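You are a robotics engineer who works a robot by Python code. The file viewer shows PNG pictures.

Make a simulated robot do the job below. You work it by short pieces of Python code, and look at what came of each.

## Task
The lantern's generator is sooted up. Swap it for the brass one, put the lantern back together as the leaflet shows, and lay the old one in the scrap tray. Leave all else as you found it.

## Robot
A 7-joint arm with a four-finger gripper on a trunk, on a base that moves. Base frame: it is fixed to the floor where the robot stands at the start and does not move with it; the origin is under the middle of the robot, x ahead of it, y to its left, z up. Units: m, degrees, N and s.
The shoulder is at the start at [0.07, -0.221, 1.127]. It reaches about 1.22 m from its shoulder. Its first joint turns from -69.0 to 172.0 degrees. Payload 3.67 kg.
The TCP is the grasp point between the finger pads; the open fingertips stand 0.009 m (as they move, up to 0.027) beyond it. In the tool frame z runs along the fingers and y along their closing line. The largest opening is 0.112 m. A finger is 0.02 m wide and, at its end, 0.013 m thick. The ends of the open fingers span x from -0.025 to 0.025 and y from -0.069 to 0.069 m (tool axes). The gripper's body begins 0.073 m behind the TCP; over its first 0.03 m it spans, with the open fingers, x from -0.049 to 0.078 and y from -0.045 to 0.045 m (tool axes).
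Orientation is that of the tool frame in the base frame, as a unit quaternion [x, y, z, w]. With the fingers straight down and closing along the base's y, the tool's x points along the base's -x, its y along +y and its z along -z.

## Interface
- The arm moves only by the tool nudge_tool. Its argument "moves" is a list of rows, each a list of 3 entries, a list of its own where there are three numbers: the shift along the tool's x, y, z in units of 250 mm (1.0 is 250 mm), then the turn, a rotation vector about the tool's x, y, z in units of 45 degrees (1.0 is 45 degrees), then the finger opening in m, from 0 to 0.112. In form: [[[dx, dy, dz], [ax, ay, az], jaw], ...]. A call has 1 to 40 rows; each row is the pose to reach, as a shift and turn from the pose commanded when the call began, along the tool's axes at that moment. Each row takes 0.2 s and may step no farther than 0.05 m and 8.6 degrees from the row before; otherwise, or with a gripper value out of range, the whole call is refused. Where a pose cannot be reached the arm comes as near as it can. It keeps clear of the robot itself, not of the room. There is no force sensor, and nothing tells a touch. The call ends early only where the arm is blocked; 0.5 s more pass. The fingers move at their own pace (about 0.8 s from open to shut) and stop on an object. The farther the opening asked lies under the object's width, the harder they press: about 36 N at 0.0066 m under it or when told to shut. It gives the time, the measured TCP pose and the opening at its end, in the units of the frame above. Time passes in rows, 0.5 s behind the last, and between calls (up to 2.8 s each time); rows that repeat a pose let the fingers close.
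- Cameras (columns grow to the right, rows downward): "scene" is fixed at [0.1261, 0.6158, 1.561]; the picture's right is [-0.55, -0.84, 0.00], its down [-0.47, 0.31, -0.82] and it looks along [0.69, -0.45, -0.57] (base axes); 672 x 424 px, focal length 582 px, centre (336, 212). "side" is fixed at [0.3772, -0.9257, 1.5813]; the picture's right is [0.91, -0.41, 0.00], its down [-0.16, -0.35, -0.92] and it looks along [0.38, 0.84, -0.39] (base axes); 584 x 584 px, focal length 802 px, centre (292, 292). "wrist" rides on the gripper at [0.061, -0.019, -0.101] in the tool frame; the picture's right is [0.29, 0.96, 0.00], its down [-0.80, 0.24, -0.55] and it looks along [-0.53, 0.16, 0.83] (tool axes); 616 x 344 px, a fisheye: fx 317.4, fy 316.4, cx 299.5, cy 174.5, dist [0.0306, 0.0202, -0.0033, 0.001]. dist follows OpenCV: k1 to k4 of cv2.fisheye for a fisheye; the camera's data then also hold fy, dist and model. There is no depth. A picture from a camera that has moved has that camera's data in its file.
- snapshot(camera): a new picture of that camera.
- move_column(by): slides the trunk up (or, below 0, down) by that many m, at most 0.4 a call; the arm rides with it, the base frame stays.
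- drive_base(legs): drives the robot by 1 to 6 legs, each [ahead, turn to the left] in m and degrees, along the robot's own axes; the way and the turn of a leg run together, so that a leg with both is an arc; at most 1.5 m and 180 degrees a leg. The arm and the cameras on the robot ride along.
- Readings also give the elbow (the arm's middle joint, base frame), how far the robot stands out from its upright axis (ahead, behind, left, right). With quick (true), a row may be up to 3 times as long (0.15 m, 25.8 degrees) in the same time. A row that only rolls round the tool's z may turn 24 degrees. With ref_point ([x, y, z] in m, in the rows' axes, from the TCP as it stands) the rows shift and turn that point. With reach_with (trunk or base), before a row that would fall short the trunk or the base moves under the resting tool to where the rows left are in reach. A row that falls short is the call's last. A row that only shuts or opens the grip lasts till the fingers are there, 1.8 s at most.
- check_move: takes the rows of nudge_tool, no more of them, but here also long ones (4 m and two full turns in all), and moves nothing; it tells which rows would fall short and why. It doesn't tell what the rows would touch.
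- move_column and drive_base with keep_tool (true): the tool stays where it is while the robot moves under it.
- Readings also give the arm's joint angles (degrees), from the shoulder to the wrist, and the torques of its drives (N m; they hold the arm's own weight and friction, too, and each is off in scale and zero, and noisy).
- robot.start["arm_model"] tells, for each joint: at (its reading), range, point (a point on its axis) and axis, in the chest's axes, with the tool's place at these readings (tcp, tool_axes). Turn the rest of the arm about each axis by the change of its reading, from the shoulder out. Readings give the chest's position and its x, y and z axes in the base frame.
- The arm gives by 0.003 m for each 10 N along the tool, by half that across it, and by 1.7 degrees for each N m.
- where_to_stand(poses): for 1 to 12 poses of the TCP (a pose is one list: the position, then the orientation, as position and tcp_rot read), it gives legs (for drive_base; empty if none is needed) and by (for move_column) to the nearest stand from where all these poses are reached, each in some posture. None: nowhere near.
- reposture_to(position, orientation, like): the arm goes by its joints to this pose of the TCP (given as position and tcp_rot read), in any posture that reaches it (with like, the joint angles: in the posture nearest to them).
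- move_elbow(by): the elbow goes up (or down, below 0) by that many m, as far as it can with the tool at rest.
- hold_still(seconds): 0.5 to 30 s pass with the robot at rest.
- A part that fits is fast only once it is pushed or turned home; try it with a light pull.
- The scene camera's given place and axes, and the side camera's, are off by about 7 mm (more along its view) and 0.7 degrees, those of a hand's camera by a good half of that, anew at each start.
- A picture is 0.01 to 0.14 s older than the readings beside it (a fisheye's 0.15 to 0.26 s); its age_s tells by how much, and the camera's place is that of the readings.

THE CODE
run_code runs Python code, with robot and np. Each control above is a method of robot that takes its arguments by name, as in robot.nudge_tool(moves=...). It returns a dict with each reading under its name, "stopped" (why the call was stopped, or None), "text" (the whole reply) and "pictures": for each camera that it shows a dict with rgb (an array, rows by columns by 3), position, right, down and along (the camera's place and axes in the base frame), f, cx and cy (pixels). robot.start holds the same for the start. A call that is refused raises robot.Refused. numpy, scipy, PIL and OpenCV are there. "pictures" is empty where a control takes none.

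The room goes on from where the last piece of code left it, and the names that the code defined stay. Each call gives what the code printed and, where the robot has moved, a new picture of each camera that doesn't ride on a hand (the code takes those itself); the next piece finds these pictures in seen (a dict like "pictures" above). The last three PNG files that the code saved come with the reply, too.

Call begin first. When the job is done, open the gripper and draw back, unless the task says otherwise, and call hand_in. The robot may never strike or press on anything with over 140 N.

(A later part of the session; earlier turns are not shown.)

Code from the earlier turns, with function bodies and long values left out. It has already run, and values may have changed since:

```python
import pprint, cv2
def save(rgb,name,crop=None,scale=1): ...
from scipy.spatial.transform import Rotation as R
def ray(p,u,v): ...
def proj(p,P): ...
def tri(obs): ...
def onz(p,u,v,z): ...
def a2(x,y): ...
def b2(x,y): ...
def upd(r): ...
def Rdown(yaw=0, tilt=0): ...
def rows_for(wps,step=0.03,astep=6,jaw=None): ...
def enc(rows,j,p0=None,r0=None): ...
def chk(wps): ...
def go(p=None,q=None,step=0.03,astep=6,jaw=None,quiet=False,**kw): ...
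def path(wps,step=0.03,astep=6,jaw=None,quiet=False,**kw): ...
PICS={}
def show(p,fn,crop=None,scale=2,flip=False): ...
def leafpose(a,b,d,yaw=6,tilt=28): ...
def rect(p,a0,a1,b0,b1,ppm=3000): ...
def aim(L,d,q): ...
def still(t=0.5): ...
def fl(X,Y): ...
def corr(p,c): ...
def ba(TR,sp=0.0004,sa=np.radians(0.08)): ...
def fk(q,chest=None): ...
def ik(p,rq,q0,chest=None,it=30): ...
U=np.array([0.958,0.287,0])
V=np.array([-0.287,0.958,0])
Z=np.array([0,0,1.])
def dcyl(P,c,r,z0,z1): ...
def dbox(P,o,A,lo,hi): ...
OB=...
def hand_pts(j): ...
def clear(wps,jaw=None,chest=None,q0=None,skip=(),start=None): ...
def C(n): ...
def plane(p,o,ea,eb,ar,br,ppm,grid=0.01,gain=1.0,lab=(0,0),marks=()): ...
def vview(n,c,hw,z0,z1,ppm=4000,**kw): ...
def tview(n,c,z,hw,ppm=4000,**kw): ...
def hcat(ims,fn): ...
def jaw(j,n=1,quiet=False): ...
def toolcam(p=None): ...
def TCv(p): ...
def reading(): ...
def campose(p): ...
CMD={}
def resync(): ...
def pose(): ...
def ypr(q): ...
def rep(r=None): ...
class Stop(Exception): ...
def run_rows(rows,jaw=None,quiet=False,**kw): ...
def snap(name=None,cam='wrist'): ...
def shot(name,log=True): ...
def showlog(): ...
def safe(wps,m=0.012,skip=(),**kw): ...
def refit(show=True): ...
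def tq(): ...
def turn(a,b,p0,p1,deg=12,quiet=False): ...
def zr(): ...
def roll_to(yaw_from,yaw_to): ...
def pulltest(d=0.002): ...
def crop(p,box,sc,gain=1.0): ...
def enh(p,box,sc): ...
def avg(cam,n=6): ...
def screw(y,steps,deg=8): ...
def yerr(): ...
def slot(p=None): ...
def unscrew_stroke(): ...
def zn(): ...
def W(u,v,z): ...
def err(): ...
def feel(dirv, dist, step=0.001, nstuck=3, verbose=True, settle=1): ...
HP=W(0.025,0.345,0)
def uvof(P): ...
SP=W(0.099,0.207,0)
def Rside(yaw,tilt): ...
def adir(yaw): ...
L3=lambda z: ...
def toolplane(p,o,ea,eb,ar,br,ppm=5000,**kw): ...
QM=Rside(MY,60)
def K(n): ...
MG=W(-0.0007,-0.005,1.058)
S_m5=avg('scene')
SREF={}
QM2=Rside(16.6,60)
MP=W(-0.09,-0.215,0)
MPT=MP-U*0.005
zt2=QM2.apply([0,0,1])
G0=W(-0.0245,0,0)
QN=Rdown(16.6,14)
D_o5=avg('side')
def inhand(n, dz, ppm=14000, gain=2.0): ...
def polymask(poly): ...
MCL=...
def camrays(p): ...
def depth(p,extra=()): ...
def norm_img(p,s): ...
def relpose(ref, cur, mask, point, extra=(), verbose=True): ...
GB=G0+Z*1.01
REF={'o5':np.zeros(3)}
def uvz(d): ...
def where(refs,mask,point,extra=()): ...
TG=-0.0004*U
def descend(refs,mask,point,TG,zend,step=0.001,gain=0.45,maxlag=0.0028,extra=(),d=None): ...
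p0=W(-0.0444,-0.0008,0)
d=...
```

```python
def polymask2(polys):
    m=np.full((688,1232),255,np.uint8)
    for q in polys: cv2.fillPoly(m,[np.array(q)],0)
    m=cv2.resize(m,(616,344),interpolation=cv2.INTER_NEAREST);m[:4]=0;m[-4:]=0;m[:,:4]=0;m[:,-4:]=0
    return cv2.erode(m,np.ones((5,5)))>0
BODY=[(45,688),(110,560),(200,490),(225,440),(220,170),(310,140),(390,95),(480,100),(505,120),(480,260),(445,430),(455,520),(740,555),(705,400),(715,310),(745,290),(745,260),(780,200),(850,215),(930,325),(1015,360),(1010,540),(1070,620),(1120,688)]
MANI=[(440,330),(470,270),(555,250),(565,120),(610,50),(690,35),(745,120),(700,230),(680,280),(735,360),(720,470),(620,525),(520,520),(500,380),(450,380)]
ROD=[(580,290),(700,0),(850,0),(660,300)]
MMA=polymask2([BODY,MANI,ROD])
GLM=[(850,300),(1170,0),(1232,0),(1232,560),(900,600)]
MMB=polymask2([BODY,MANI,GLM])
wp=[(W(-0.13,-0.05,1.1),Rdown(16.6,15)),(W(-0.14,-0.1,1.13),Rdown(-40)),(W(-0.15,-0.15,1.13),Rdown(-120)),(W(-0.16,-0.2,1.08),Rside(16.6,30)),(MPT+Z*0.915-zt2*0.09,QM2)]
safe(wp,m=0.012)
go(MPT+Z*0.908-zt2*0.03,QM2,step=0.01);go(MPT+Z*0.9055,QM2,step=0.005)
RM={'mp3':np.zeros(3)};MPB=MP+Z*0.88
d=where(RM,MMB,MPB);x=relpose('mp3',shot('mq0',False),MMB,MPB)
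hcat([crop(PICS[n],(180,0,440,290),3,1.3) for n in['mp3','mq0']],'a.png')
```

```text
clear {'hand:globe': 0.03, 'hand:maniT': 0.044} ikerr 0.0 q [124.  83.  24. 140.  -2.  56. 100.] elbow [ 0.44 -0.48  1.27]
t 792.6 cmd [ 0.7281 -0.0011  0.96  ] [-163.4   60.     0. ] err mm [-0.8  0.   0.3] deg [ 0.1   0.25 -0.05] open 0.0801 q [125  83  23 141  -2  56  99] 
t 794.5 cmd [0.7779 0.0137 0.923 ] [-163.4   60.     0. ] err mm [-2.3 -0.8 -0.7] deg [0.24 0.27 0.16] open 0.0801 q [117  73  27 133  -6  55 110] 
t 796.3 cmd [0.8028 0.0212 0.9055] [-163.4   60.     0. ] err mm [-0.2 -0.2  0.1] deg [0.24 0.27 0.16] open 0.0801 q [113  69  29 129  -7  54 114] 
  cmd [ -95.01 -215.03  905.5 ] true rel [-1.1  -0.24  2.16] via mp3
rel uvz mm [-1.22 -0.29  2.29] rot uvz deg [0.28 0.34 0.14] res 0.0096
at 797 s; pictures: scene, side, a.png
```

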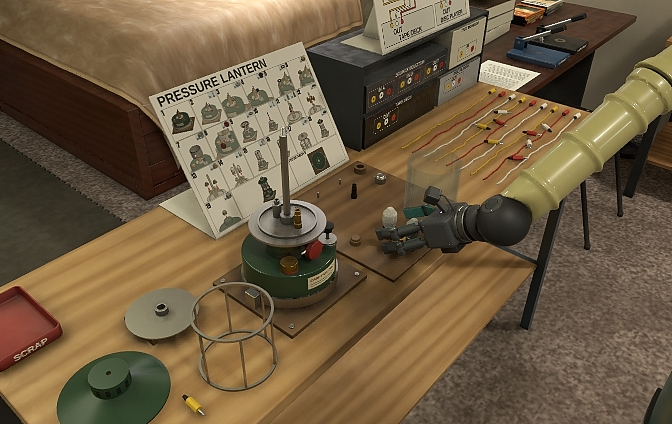

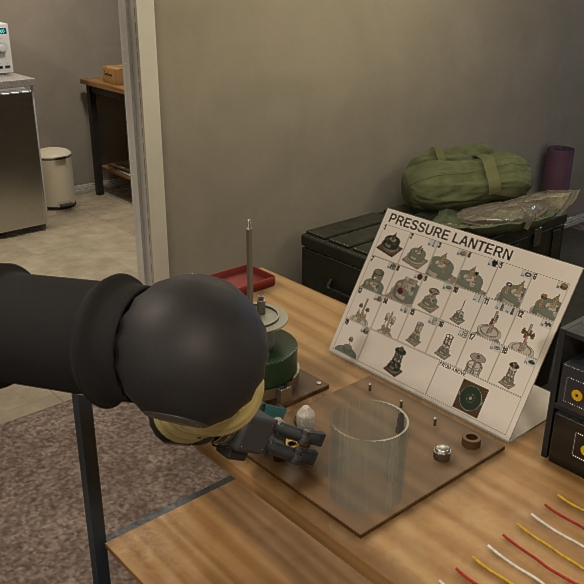

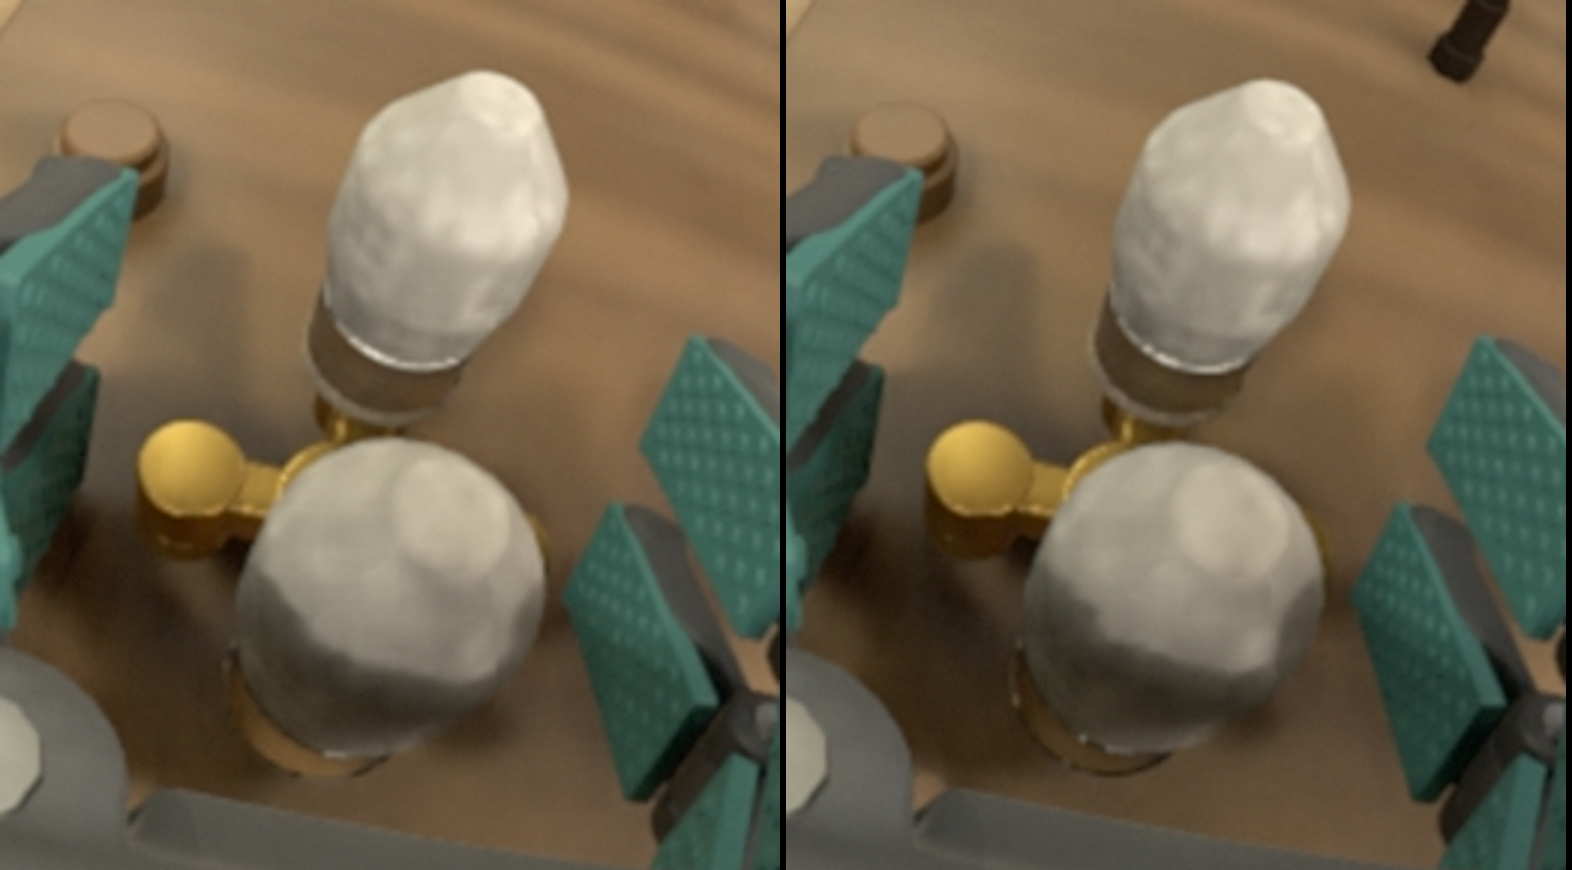

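```python
CMD['r']=R.from_rotvec(np.radians(0.12*U+0.2*V+0.12*Z))*CMD['r']
go(pose()[0],QM2,quiet=True)
for k in range(4):
    d=where(RM,MMB,MPB)
    if np.abs(d).max()<0.0004: break
    go(pose()[0]-0.8*d,QM2,quiet=True)
x=relpose('mp3',shot('mq1',False),MMB,MPB)
jaw(0.068,quiet=True);jaw(0.055,2);shot('mq2',False)
pp=pose()[0];go(pp+Z*0.012,QM2,step=0.003,quiet=True);go(pp+Z*0.05,QM2,step=0.008);shot('mq3')
def shift(a,b,box):
    A_=norm_img(PICS[a],1.0);B_=norm_img(PICS[b],1.0);x0,y0,x1,y1=box
    res=cv2.matchTemplate(B_[y0-6:y1+6,x0-6:x1+6],A_[y0:y1,x0:x1],cv2.TM_CCOEFF_NORMED);j,i=np.unravel_index(res.argmax(),res.shape)
    if min(i,j)==0 or max(i,j)==12: return None
    return (round(float(i-6+0.5*(res[j,i-1]-res[j,i+1])/(res[j,i-1]-2*res[j,i]+res[j,i+1])),2),round(float(j-6+0.5*(res[j-1,i]-res[j+1,i])/(res[j-1,i]-2*res[j,i]+res[j+1,i])),2),round(float(res[j,i]),2))
for a in['mp0','mu175']: print(a,[shift(a,'mq3',b) for b in[(228,134,268,168),(282,15,372,100),(262,150,362,250)]])
hcat([crop(PICS[n],(200,0,400,280),2.6,1.3) for n in['mu175','mp0','mq3']],'a.png')
```

```text
cmd [ -95.01 -215.03  905.5 ] true rel [-1.37 -0.68  2.23] via mp3
  cmd [ -93.92 -214.48  903.72] true rel [-0.02  0.35  0.34] via mp3
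rel uvz mm [-0.14  0.29  0.24] rot uvz deg [-0.17  0.1   0.11] res 0.007
t 801.8 cmd [0.8037 0.022  0.9037] [-163.4   60.     0. ] err mm [-1.2  0.7 -0.7] deg [-0.13 -0.04  0.18] open 0.0641 q [113  69  29 129  -7  54 114] 
t 805.3 cmd [0.8037 0.022  0.9537] [-163.4   60.     0. ] err mm [-0.1  0.1 -0.9] deg [-0.07 -0.03  0.08] open 0.0641 q [120  72  28 132   0  53 108] 
mp0 [(-0.41, 1.32, 0.75), (0.43, 1.06, 0.89), (0.11, 0.64, 0.8)]
mu175 [(0.07, 0.35, 0.58), (0.09, 1.74, 0.24), (0.17, 1.06, 0.6)]
at 806 s; pictures: scene, side, a.png
```

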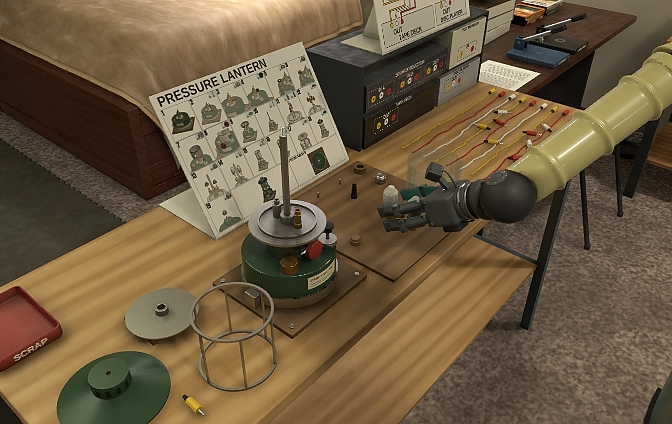

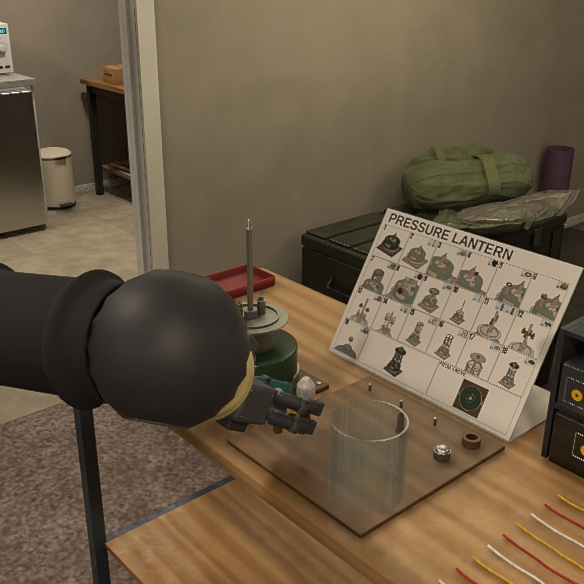

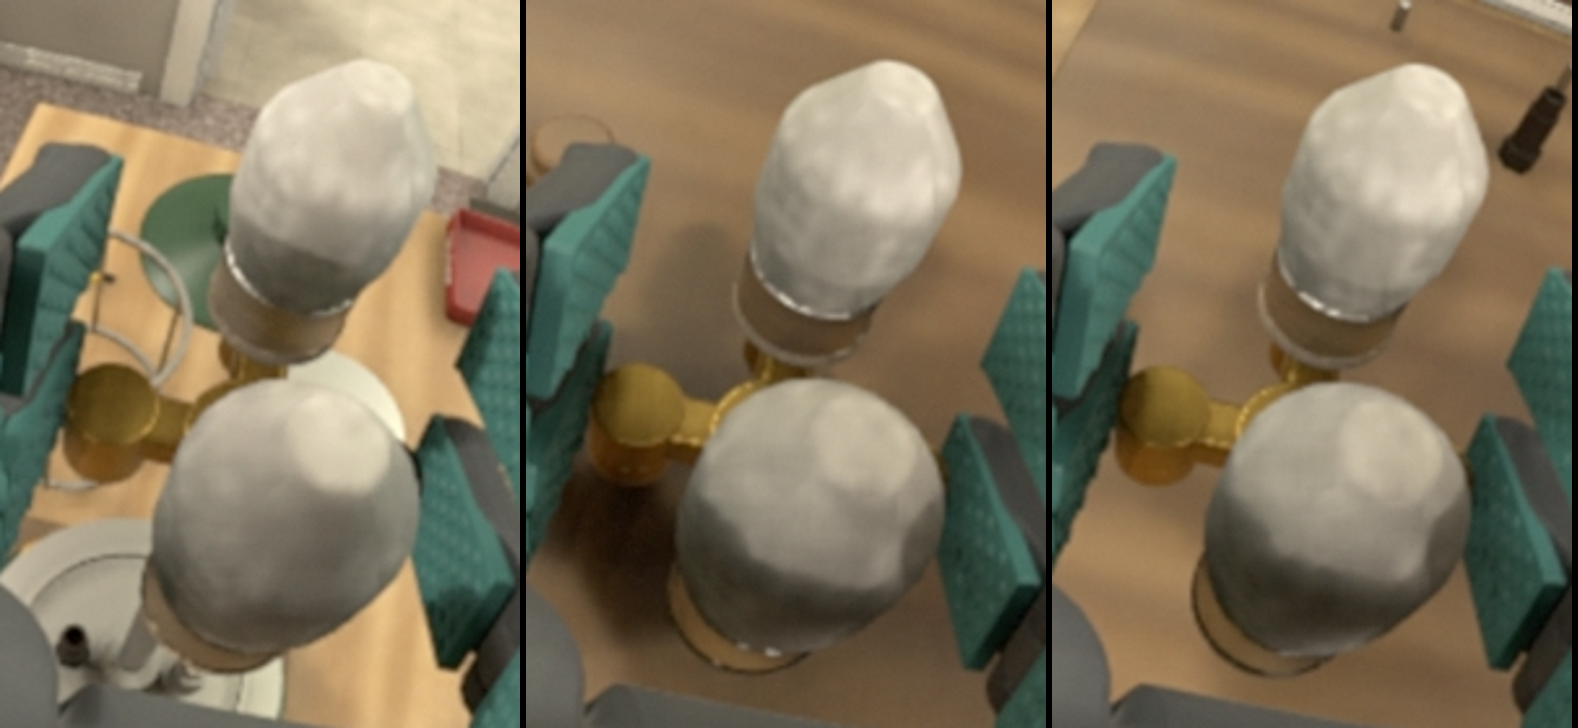

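```python
wp=[(MPT+Z*1.1,QM2),(W(-0.09,-0.2,1.2),Rside(45,60)),(W(-0.03,-0.1,1.243),Rside(80,60)),(MG+Z*0.187,QM)]
del OB['maniT']
clear(wp);chk(wp)
safe(wp,m=0.015,step=0.015,astep=3.5)
EX=[(HP,0.08,0.875),(SP,0.06,0.876)]
MT=L3(1.16)
RT={'mu118':np.array([0,0,0.118])}
RT['mu133']=RT['mu118']+relpose('mu118','mu133',MMA,MT,EX)[:3]
RT['mu150']=RT['mu133']+relpose('mu133','mu150',MMA,MT,EX)[:3]
RT['mu175']=RT['mu150']+relpose('mu150','mu175',MMA,MT,EX)[:3]
go(MG+Z*0.175,QM,step=0.004);x=relpose('mu175',shot('mr175',False),MMA,MT,EX)
hcat([crop(SREF[175],(250,60,330,180),7,1.3),crop(avg('scene'),(250,60,330,180),7,1.3)],'c.png')
```

```text
clear {'hand:top': 0.042, 'hand:globeT': 0.041} ikerr 0.0001 q [118.  56.  63.  97. 161.  53. -73.] elbow [ 0.59 -0.31  1.39]
every row is in reach
clear {'hand:top': 0.042, 'hand:globeT': 0.041} ikerr 0.0001 q [118.  56.  63.  97. 161.  53. -73.] elbow [ 0.59 -0.31  1.39]
t 813.7 cmd [0.8329 0.2494 1.245 ] [-73.4  60.   -0. ] err mm [-1.9 -0.4 -0.4] deg [-0.21 -0.18 -0.24] open 0.0641 q [111  58  72  97 154  55 -68] 
rel uvz mm [ 0.09 -0.64 15.41] rot uvz deg [0.04 0.09 0.  ] res 0.0166
rel uvz mm [ 0.93  0.59 17.63] rot uvz deg [ 0.03  0.08 -0.02] res 0.0183
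rel uvz mm [-0.29 -0.24 24.95] rot uvz deg [ 0.02  0.12 -0.02] res 0.0197
t 815.2 cmd [0.8329 0.2494 1.233 ] [-73.4  60.   -0. ] err mm [-0.7 -0.   0.3] deg [-0.21 -0.18 -0.24] open 0.0641 q [107  58  76  98 151  55 -66] 
rel uvz mm [-1.28  0.13 -2.24] rot uvz deg [-0.23 -0.08 -0.51] res 0.0099
at 816 s; pictures: scene, side, c.png
```

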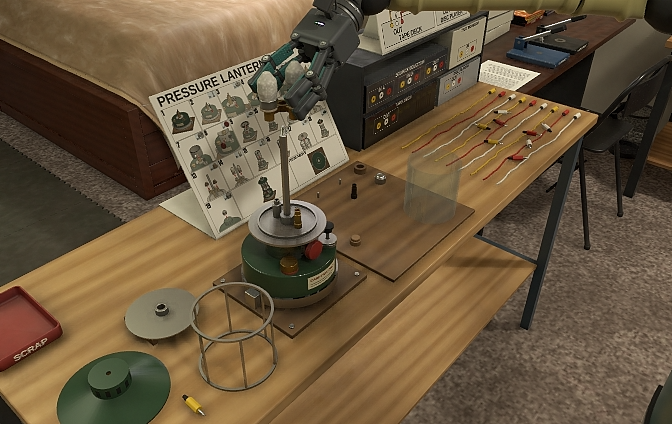

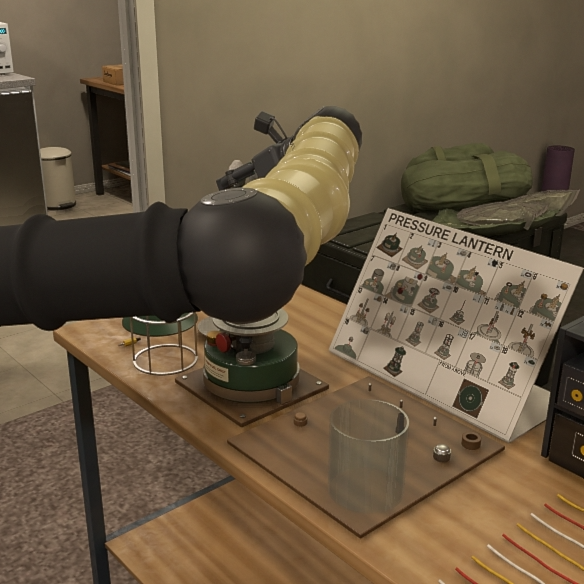

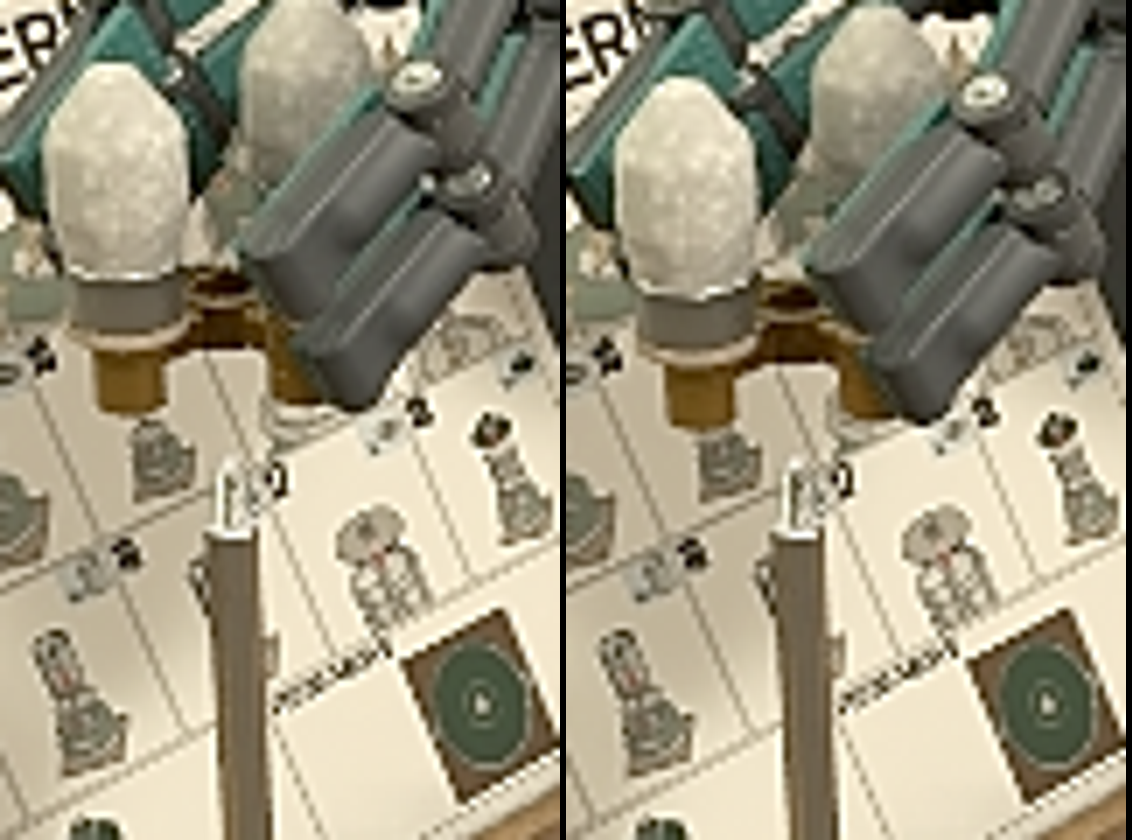

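```python
QMc=R.from_rotvec(np.radians(0.2*U+0.08*V+0.45*Z))*QM
RT={'mu118':np.array([0,0,0.118]),'mu133':np.array([0,0,0.1334])-0.0004*V,'mu150':np.array([0,0,0.151])+0.0005*U,'mu175':np.array([0,0,0.176])+0.0003*U}
TM=0.0002*V
go(pose()[0]+0.001*U,QMc,quiet=True);d=where(RT,MMA,MT,EX)
for zt_ in[0.160,0.150,0.142,0.136]:
    e=TM-d;e[2]=0;go(pose()[0]+0.7*e+Z*(zt_-d[2]),step=0.003,quiet=True);d=where(RT,MMA,MT,EX)
x=relpose('mu133',shot('mr133',False),MMA,MT,EX)
d=descend(RT,MMA,MT,TM,0.120,step=0.0012,extra=EX,d=d)
hcat([crop(SREF[118],(250,90,330,180),7,1.3),crop(avg('scene'),(250,90,330,180),7,1.3)],'c.png')
```

```text
cmd [   0.3   -5.  1233. ] true rel [  0.69  -0.27 174.03] via mu175
  cmd [  -0.18   -4.67 1218.97] true rel [ -0.6   -0.31 159.64] via mu150
  cmd [   0.24   -4.31 1209.33] true rel [  0.97   1.31 148.99] via mu150
  cmd [  -0.44   -5.09 1202.34] true rel [  0.41   0.13 142.43] via mu150
  cmd [  -0.73   -5.04 1195.91] true rel [ -1.08  -0.07 136.19] via mu133
rel uvz mm [-1.02  0.26  2.89] rot uvz deg [-0.21 -0.05 -0.02] res 0.0107
  cmd [  -0.25   -4.91 1194.71] true rel [  0.26  -0.19 134.48] via mu133
  cmd [  -0.36   -4.74 1193.51] true rel [  0.07  -0.1  133.38] via mu133
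  cmd [  -0.39   -4.6  1192.31] true rel [ -0.15  -0.04 132.36] via mu133
  cmd [  -0.33   -4.5  1191.11] true rel [ -0.36   0.03 130.65] via mu133
  cmd [  -0.16   -4.42 1189.91] true rel [  0.3    0.64 129.88] via mu133
  cmd [  -0.3    -4.62 1188.71] true rel [  0.11   0.72 129.19] via mu133
  cmd [  -0.35   -4.85 1187.51] true rel [ -0.13   0.72 129.19] via mu133
  cmd [  -0.29   -5.09 1186.31] true rel [ -0.11   0.67 129.11] via mu133
  cmd [  -0.24   -5.3  1185.11] true rel [ -0.17   0.59 129.14] via mu133
BLOCKED lag 3.7
at 832 s; pictures: scene, side, c.png
```

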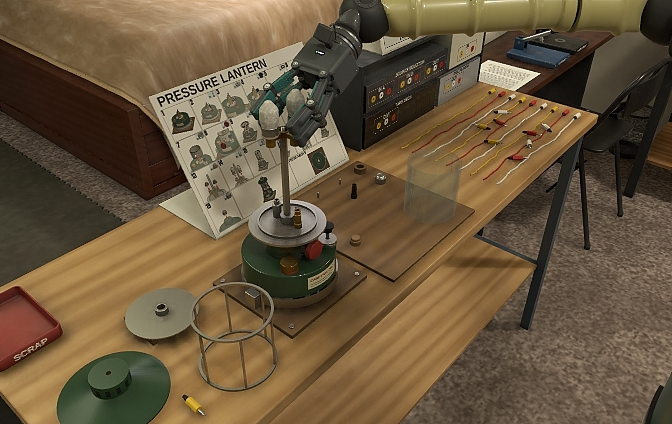

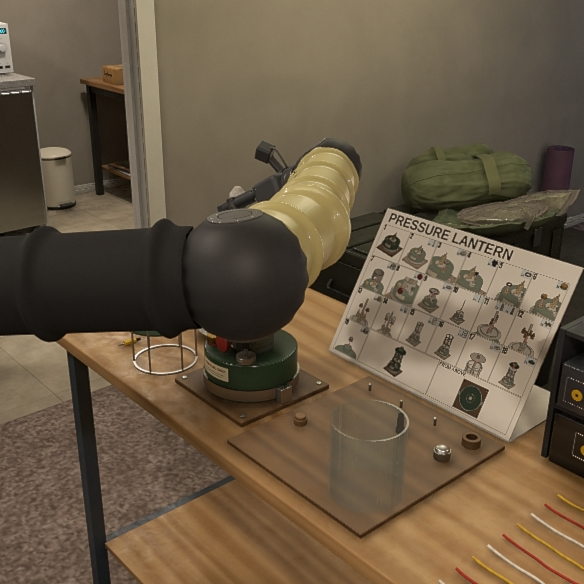

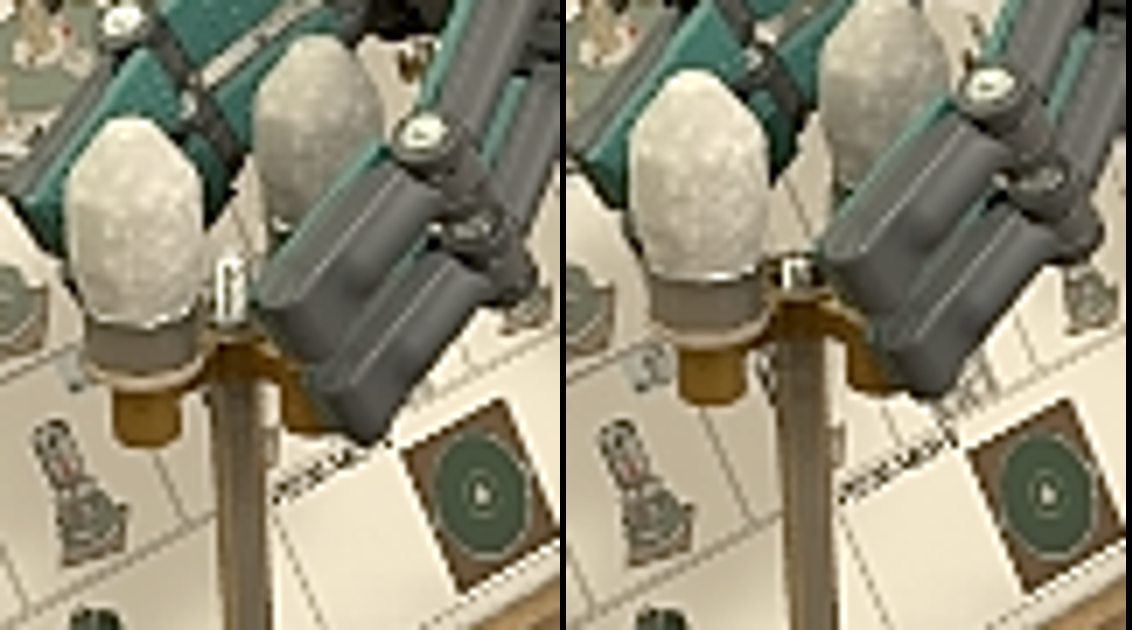

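```python
def servo(refs,mask,point,target,extra=(),tol=0.0003,n=5,gain=0.6):
    for k in range(n):
        d=where(refs,mask,point,extra);e=np.array(target)-d
        if np.hypot(e[0],e[1])<tol and abs(e[2])<0.0008: break
        go(pose()[0]+gain*e,quiet=True)
    return d
ok=False
for du,dv in[(0,-0.5),(-0.7,0),(0.7,0),(0,1.3)]:
    TM=(du*U+dv*V)*1e-3;print('try',du,dv)
    go(np.r_[pose()[0][:2],1.1905],quiet=True)
    d=servo(RT,MMA,MT,TM+Z*0.1308,EX)
    d=descend(RT,MMA,MT,TM,0.1265,step=0.001,gain=0.3,maxlag=0.002,extra=EX)
    if d[2]<0.127: ok=True;break
print(ok)
```

```text
try 0 -0.5
  cmd [  -0.24   -5.3  1190.5 ] true rel [  0.1   -0.22 130.53] via mu133
  cmd [  -0.24   -5.3  1190.5 ] true rel [  0.65   0.42 130.84] via mu133
  cmd [  -0.43   -5.58 1189.5 ] true rel [  0.44   0.45 130.12] via mu133
  cmd [  -0.57   -5.86 1188.5 ] true rel [ -0.6   -0.06 129.48] via mu133
  cmd [  -0.39   -5.99 1187.5 ] true rel [ -0.67  -0.05 129.26] via mu133
  cmd [  -0.18   -6.13 1186.5 ] true rel [ -0.3   -0.17 129.21] via mu133
BLOCKED lag 2.4
try -0.7 0
  cmd [  -0.18   -6.13 1190.5 ] true rel [  0.2   -0.86 130.56] via mu133
  cmd [  -0.72   -5.61 1190.65] true rel [ -0.65  -0.11 130.97] via mu133
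  cmd [  -0.72   -5.61 1190.65] true rel [ -0.63  -0.1  130.92] via mu133
  cmd [  -0.74   -5.58 1189.65] true rel [ -0.4   -0.73 129.89] via mu133
  cmd [  -0.83   -5.37 1188.65] true rel [ -0.16  -0.13 129.25] via mu133
  cmd [  -1.     -5.33 1187.65] true rel [ -0.23  -0.14 129.21] via mu133
  cmd [  -1.13   -5.29 1186.65] true rel [ -0.35  -0.   129.21] via mu133
BLOCKED lag 2.3
try 0.7 0
  cmd [  -1.13   -5.29 1190.5 ] true rel [ -0.54   0.26 130.48] via mu133
  cmd [  -0.39   -5.44 1190.69] true rel [  0.02   0.8  130.94] via mu133
  cmd [   0.02   -5.92 1190.61] true rel [  0.53   0.13 130.17] via mu133
  cmd [   0.02   -5.92 1190.61] true rel [  0.54   0.13 130.16] via mu133
  cmd [   0.07   -5.96 1189.61] true rel [  0.53   0.14 130.14] via mu133
  cmd [   0.12   -6.   1188.61] true rel [  0.89  -0.17 128.49] via mu133
  cmd [   0.06   -5.95 1187.61] true rel [  0.59  -0.04 127.97] via mu133
  cmd [   0.1    -5.94 1186.61] true rel [  0.63   0.11 127.21] via mu133
  cmd [   0.12   -5.97 1185.61] true rel [  0.84  -0.12 125.64] via mu133
True
at 852 s; pictures: scene, side
```

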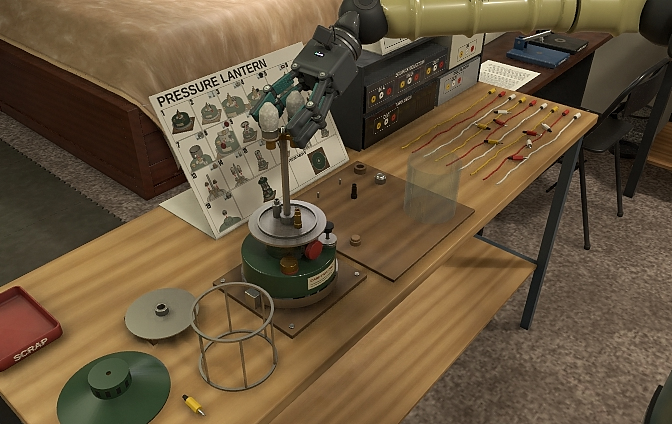

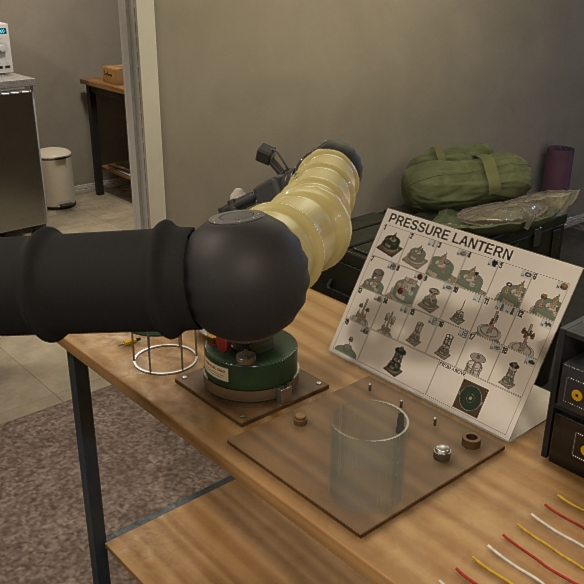

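```python
MB=L3(1.03)
RB={'m5':np.zeros(3)}
prev='m5'
for n in['m6','mu9','mu12','mu16','mu25']:
    RB[n]=RB[prev]+relpose(prev,n,MMA,MB,EX,verbose=False)[:3];prev=n;print(n,uvz(RB[n]))
pa=pose()[0];pb=np.r_[(pa-0.0005*U+0.0002*V)[:2],1.058+0.027]
for i in range(1,8):
    go(pa+(pb-pa)*i/7,step=0.003)
    if err()[2]>0.0035: break
d=where(RB,MMA,MB,EX);x=relpose('mu25',shot('mr25',False),MMA,MB,EX)
hcat([crop(PICS[n],(200,80,400,280),3.8,1.6) for n in['mu25','mr25']],'a.png')
hcat([crop(SREF[25],(262,165,322,240),10,1.3),crop(avg('scene'),(262,165,322,240),10,1.3)],'c.png')
```

```text
m6 [-1.02 -0.16  6.62]
mu9 [-1.03 -0.49 10.1 ]
mu12 [-1.34 -0.36 13.33]
mu16 [-0.43 -0.54 17.  ]
mu25 [-1.43 -0.29 26.08]
t 853.3 cmd [0.8338 0.2487 1.1712] [-73.09  60.2   -0.16] err mm [-0.7  1.5  0.2] deg [-0.13 -0.27 -0.23] open 0.0641 q [102  58  76  98 151  52 -71] 
t 854.7 cmd [0.8338 0.2487 1.1569] [-73.09  60.2   -0.16] err mm [0.6 0.3 0.9] deg [-0.1  -0.22 -0.29] open 0.0641 q [101  58  76  98 151  52 -71] 
t 856.0 cmd [0.8337 0.2487 1.1425] [-73.09  60.2   -0.16] err mm [-1.6  0.7 -0.9] deg [-0.19 -0.34 -0.27] open 0.0641 q [100  58  76  98 150  51 -72] 
t 857.3 cmd [0.8336 0.2487 1.1281] [-73.09  60.2   -0.16] err mm [-1.8  0.9  0.3] deg [-0.12 -0.32 -0.45] open 0.0641 q [ 99  58  76  98 150  50 -74] 
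t 858.6 cmd [0.8335 0.2487 1.1137] [-73.09  60.2   -0.16] err mm [-2.4  1.4  0.4] deg [-0.19 -0.34 -0.27] open 0.0641 q [ 98  58  75  98 150  50 -75] 
t 859.9 cmd [0.8335 0.2488 1.0994] [-73.09  60.2   -0.16] err mm [-1.9  2.3 -1.8] deg [-0.27 -0.29 -0.22] open 0.0641 q [ 97  58  75  98 150  49 -76] 
t 861.2 cmd [0.8334 0.2488 1.085 ] [-73.09  60.2   -0.16] err mm [-0.8  0.6 -0.2] deg [-0.19 -0.34 -0.27] open 0.0641 q [ 96  58  75  98 150  49 -77] 
  cmd [  -0.38   -5.77 1085.  ] true rel [-1.13 -0.45 26.19] via mu25
rel uvz mm [ 0.29 -0.16  0.08] rot uvz deg [-0.12 -0.16 -0.07] res 0.0077
at 862 s; pictures: scene, side, a.png, c.png
```

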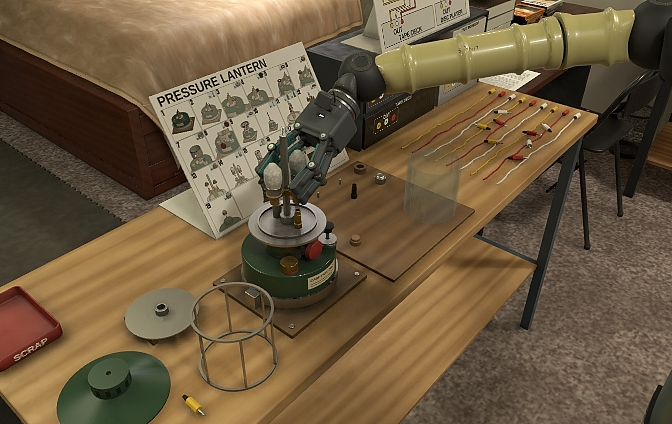

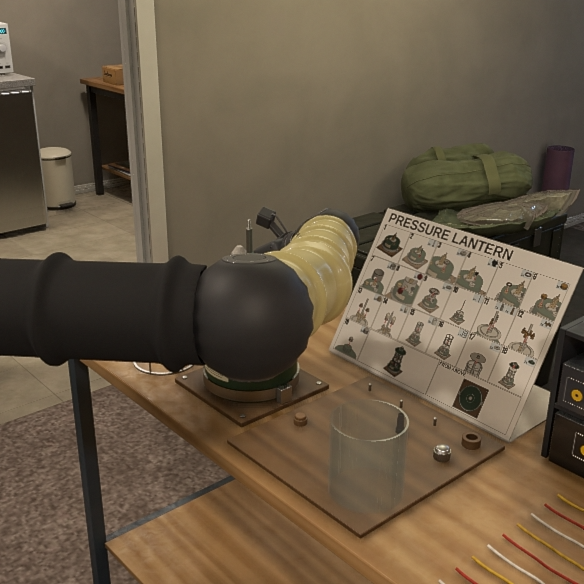

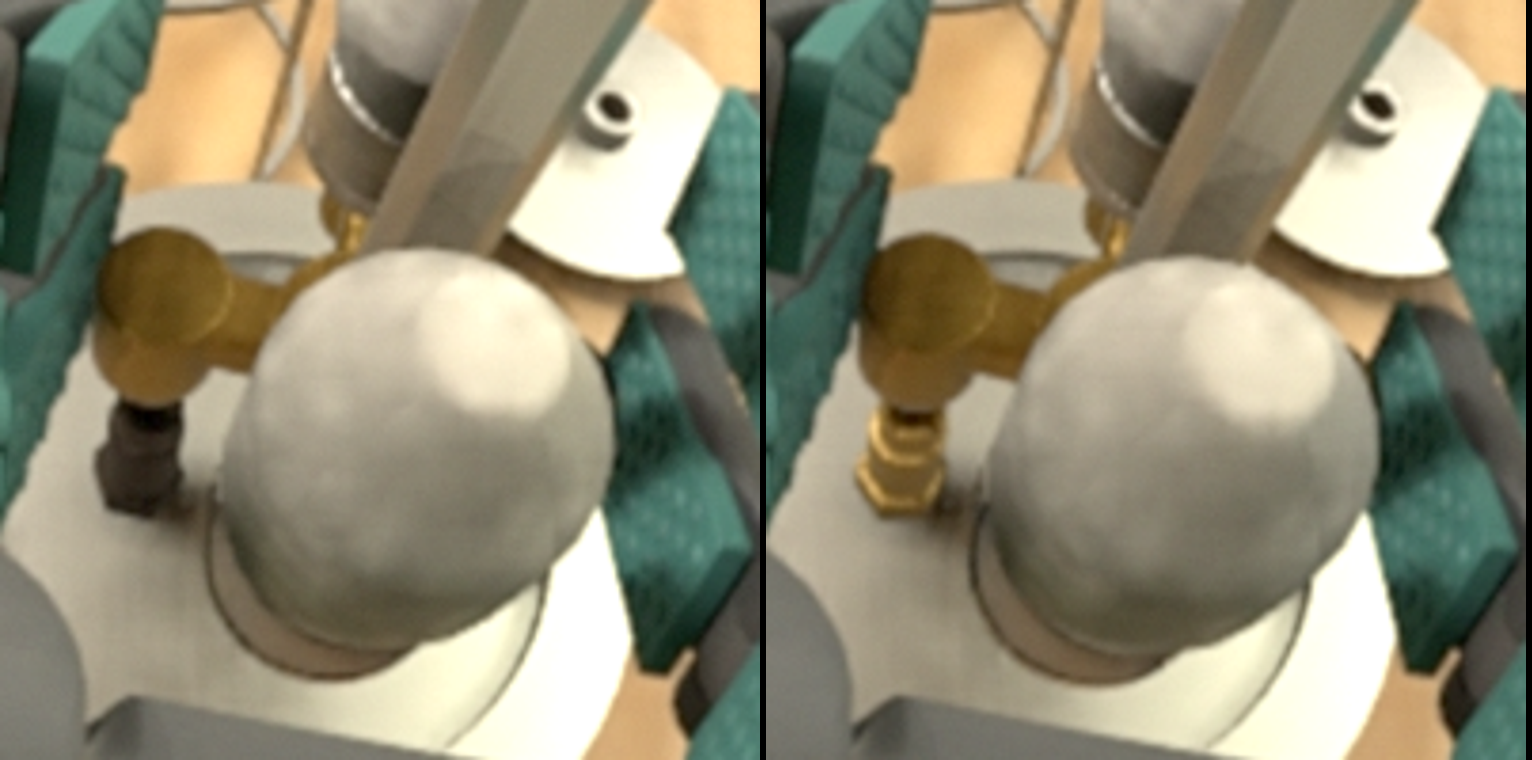

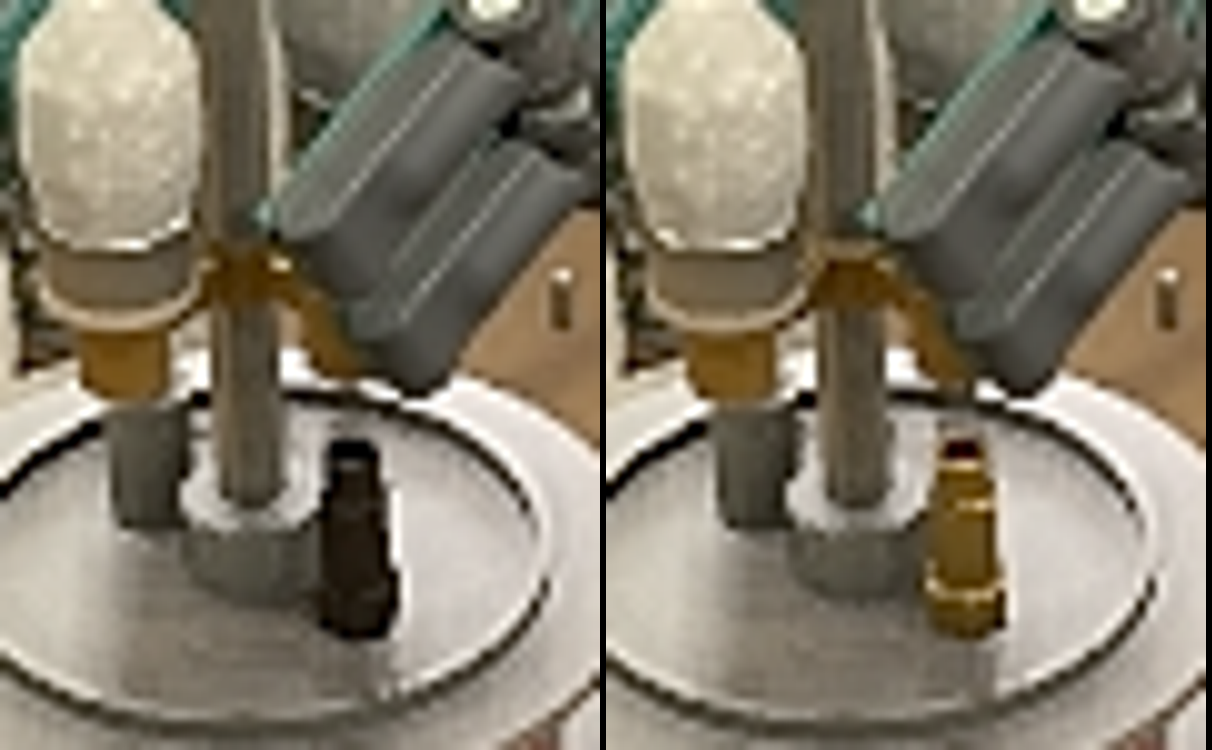

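```python
TM=-0.0002*U+0.0002*V
for zt_ in[0.018,0.013,0.0105]:
    e=TM-d;e[2]=0;go(pose()[0]+0.6*e+Z*(zt_-d[2]),step=0.003,quiet=True);d=where(RB,MMA,MB,EX)
d=descend(RB,MMA,MB,TM,0.001,step=0.001,gain=0.35,maxlag=0.0025,extra=EX,d=d)
p=shot('ms0',False);x=relpose('m5',p,MMA,MB,EX)
hcat([crop(S_m5,(262,165,322,240),10,1.3),crop(avg('scene'),(262,165,322,240),10,1.3)],'c.png')
```

```text
cmd [   0.17   -5.38 1076.81] true rel [-1.35  0.07 17.19] via mu16
  cmd [   0.86   -5.31 1072.62] true rel [-0.36  0.42 12.95] via mu16
  cmd [   0.96   -5.44 1070.18] true rel [-0.25  0.05 10.65] via mu12
  cmd [   0.98   -5.39 1069.18] true rel [-0.44  0.13 10.06] via mu12
  cmd [   1.06   -5.36 1068.18] true rel [-0.26 -0.26  9.33] via mu9
  cmd [   1.09   -5.2  1067.18] true rel [-0.6  -0.11  8.37] via mu9
  cmd [   1.23   -5.09 1066.18] true rel [-0.83  0.01  7.67] via mu9
  cmd [   1.45   -5.02 1065.18] true rel [-0.77 -0.23  6.4 ] via m6
  cmd [   1.64   -4.87 1064.18] true rel [-1.06 -0.18  5.62] via m6
  cmd [   1.94   -4.74 1063.18] true rel [-0.01  0.19  4.03] via m6
  cmd [   1.88   -4.73 1062.18] true rel [-0.24  0.27  3.38] via m6
  cmd [   1.89   -4.76 1061.18] true rel [-0.51  0.35  2.68] via m6
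  cmd [   2.     -4.81 1060.18] true rel [-0.38 -0.06  1.23] via m5
  cmd [   2.06   -4.72 1059.18] true rel [0.3 0.4 0.8] via m5
rel uvz mm [0.28 0.3  0.79] rot uvz deg [-0.15 -0.08  0.  ] res 0.0075
at 877 s; pictures: scene, side, c.png
```

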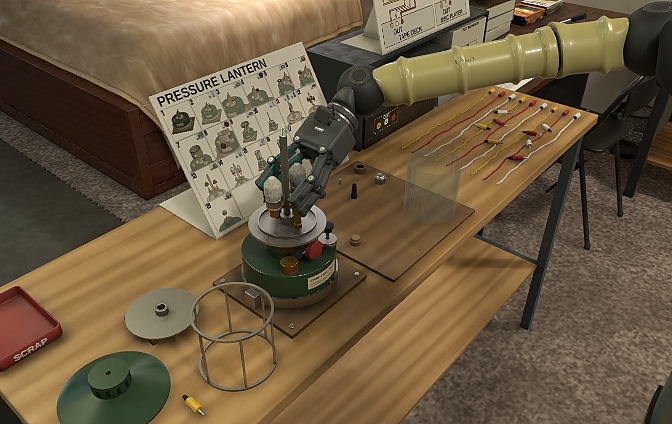

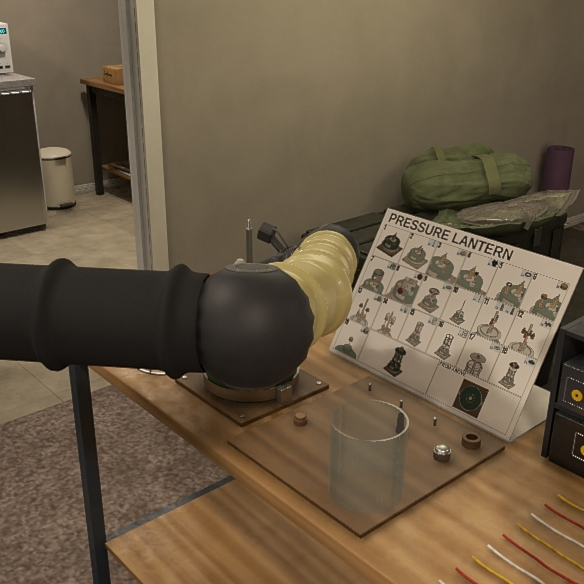

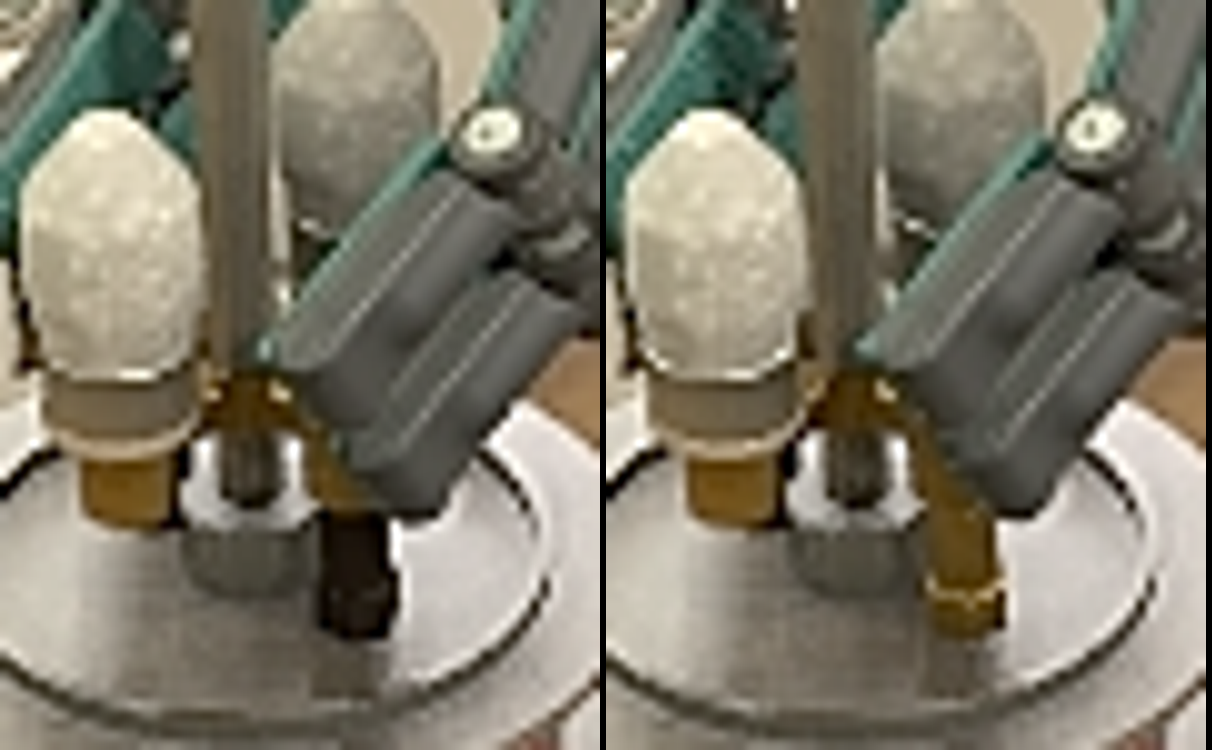

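```python
import inspect
rep()
print(OB)
print(list(PICS.keys()))
```

```text
t 877.1 cmd [0.8354 0.2505 1.0592] [-73.09  60.2   -0.16] err mm [-1.9 -0.6  0.5] deg [-0.36 -0.41 -0.2 ] open 0.0641 q [ 94  58  75  97 150  48 -79] 
{'fount': <function <lambda> at 0x7f674caffba0>, 'globe': <function <lambda> at 0x7f674cafd440>, 'top': <function <lambda> at 0x7f674caffb00>, 'leaf': <function <lambda> at 0x7f674caff600>, 'table': <function <lambda> at 0x7f674caff380>, 'av': <function <lambda> at 0x7f674caff6a0>, 'av2': <function <lambda> at 0x7f674caff100>, 'hoodT': <function <lambda> at 0x7f674c8ab7e0>, 'shT': <function <lambda> at 0x7f674caff420>, 'guardT': <function <lambda> at 0x7f674c8aa0c0>, 'globeT': <function <lambda> at 0x7f674c8a9c60>, 'oldT': <function <lambda> at 0x7f674cafeac0>}
['leaf0', 'leaf1', 'leaf2', 'leaf3', 'leaf4', 'b0', 'b1', 'b2', 'c0', 'c1', 'c2', 'l0', 'l1', 'l2', 'l3', 'j112', 'j80', 'j55', 'j25', 'j12', 'j0', 'n0', 'n1', 'n2', 'n3', 'n4', 'n5', 'n6', 'n7', 'n8', 'n9', 'n10', 'n11', 'n12', 'n13', 'h0', 'h1', 'n14', 'n15', 'n16', 'n17', 'n18', 'h2', 'h3', 'h4', 'h5', 's0', 's1', 's2', 's3', 's4', 's5', 'g0', 'g1', 'g2', 'g3', 'g4', 'g5', 'g6', 'g7', 'g8', 'g9', 'g10', 'g11', 'gl0', 'gl1', 'gl2', 'gl3', 'gl4', 'gl5', 'gl6', 'gl7', 'm0', 'm1', 'm2', 'm3', 'm4', 'm5', 'm6', 'mu9', 'mu12', 'mu16', 'mu25', 'mu118', 'mu133', 'mu150', 'mu175', 'mp0', 'mp1', 'mp2', 'mp3', 'mp4', 'o0', 'o1', 'o2', 'o3', 'o4', 'o5', 'o6', 'ou9', 'ou12', 'ou15', 'ou20', 'ou30', 'ou40', 'op1', 'op2', 'op3', 'op4', 'w0', 'w1', 'w2', 'w3', 'w4', 'w5', 'x30', 'x20', 'x6', 'x0', 'x7', 'y0', 'y1', 'mq0', 'mq1', 'mq2', 'mq3', 'mr175', 'mr133', 'mr25', 'ms0']
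at 877 s; pictures: none, as the robot has not moved
```

```python
d=descend(RB,MMA,MB,TM,-0.003,gain=0.2,maxlag=0.0045,extra=EX)
print(uvz(d)); rep(); print(tq())
```

```text
cmd [   2.06   -4.72 1059.18] true rel [0.27 0.27 0.78] via m5
  cmd [   1.97   -4.73 1058.18] true rel [0.07 0.5  0.69] via m5
  cmd [   1.91   -4.79 1057.18] true rel [0.03 0.53 0.7 ] via m5
  cmd [   1.87   -4.86 1056.18] true rel [0.04 0.4  0.71] via m5
  cmd [   1.82   -4.9  1055.18] true rel [0.04 0.37 0.68] via m5
  cmd [   1.77   -4.94 1054.18] true rel [0.03 0.37 0.67] via m5
BLOCKED lag 4.9
[0.03 0.37 0.67]
t 881.9 cmd [0.8352 0.2502 1.0542] [-73.09  60.2   -0.16] err mm [-1.9 -0.4  5.4] deg [-0.02 -0.28 -0.34] open 0.0641 q [ 93  58  76  97 151  48 -79] 
[24.35 -1.44  7.16 -0.44 -0.44 -0.59 -0.08]
at 882 s; pictures: scene, side
```

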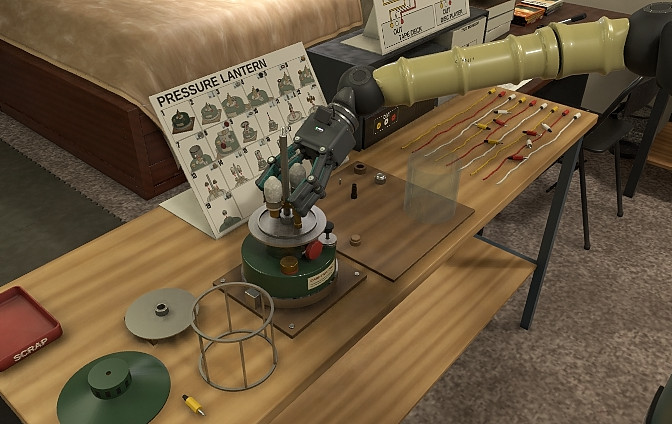

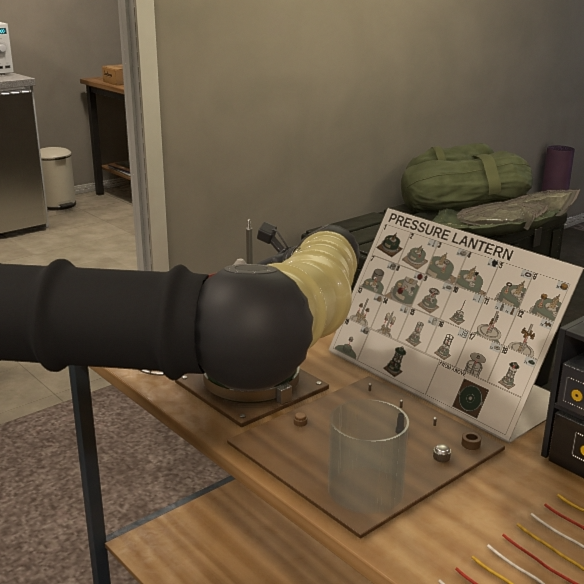

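```python
go(pose()[0]+Z*0.0043)
d=where(RB,MMA,MB,EX)
jaw(0.068,3)
jaw(0.080,3)
shot('ms1')
show(PICS['ms1'],'a.png')
show(PICS['m4'],'b.png')
print(PICS['m4']['cmd'][0],PICS['m3']['cmd'][0],PICS['m2']['cmd'][0],PICS['m1']['cmd'][0],PICS['m0']['cmd'][0])
```

```text
t 882.3 cmd [0.8352 0.2502 1.0585] [-73.09  60.2   -0.16] err mm [-2.  -0.3  1.1] deg [-0.2  -0.26 -0.41] open 0.0641 q [ 93  58  75  97 150  48 -79] 
  cmd [   1.77   -4.94 1058.48] true rel [0.02 0.4  0.75] via m5
t 884.0 cmd [0.8352 0.2502 1.0585] [-73.09  60.2   -0.16] err mm [-0.3 -0.5 -0.7] deg [-0.03 -0.22 -0.12] open 0.0675 q [ 93  58  76  97 151  48 -79] 
t 885.0 cmd [0.8352 0.2502 1.0585] [-73.09  60.2   -0.16] err mm [-0.6 -0.4 -1.1] deg [-0.03 -0.22 -0.12] open 0.0797 q [ 93  58  76  97 151  48 -79] 
[0.8329 0.2494 1.058 ] [0.8388 0.2321 1.069 ] [0.8549 0.1781 1.1015] [0.7696 0.2349 1.0434] [0.7859 0.2077 1.0362]
at 886 s; pictures: scene, side, a.png, b.png
```

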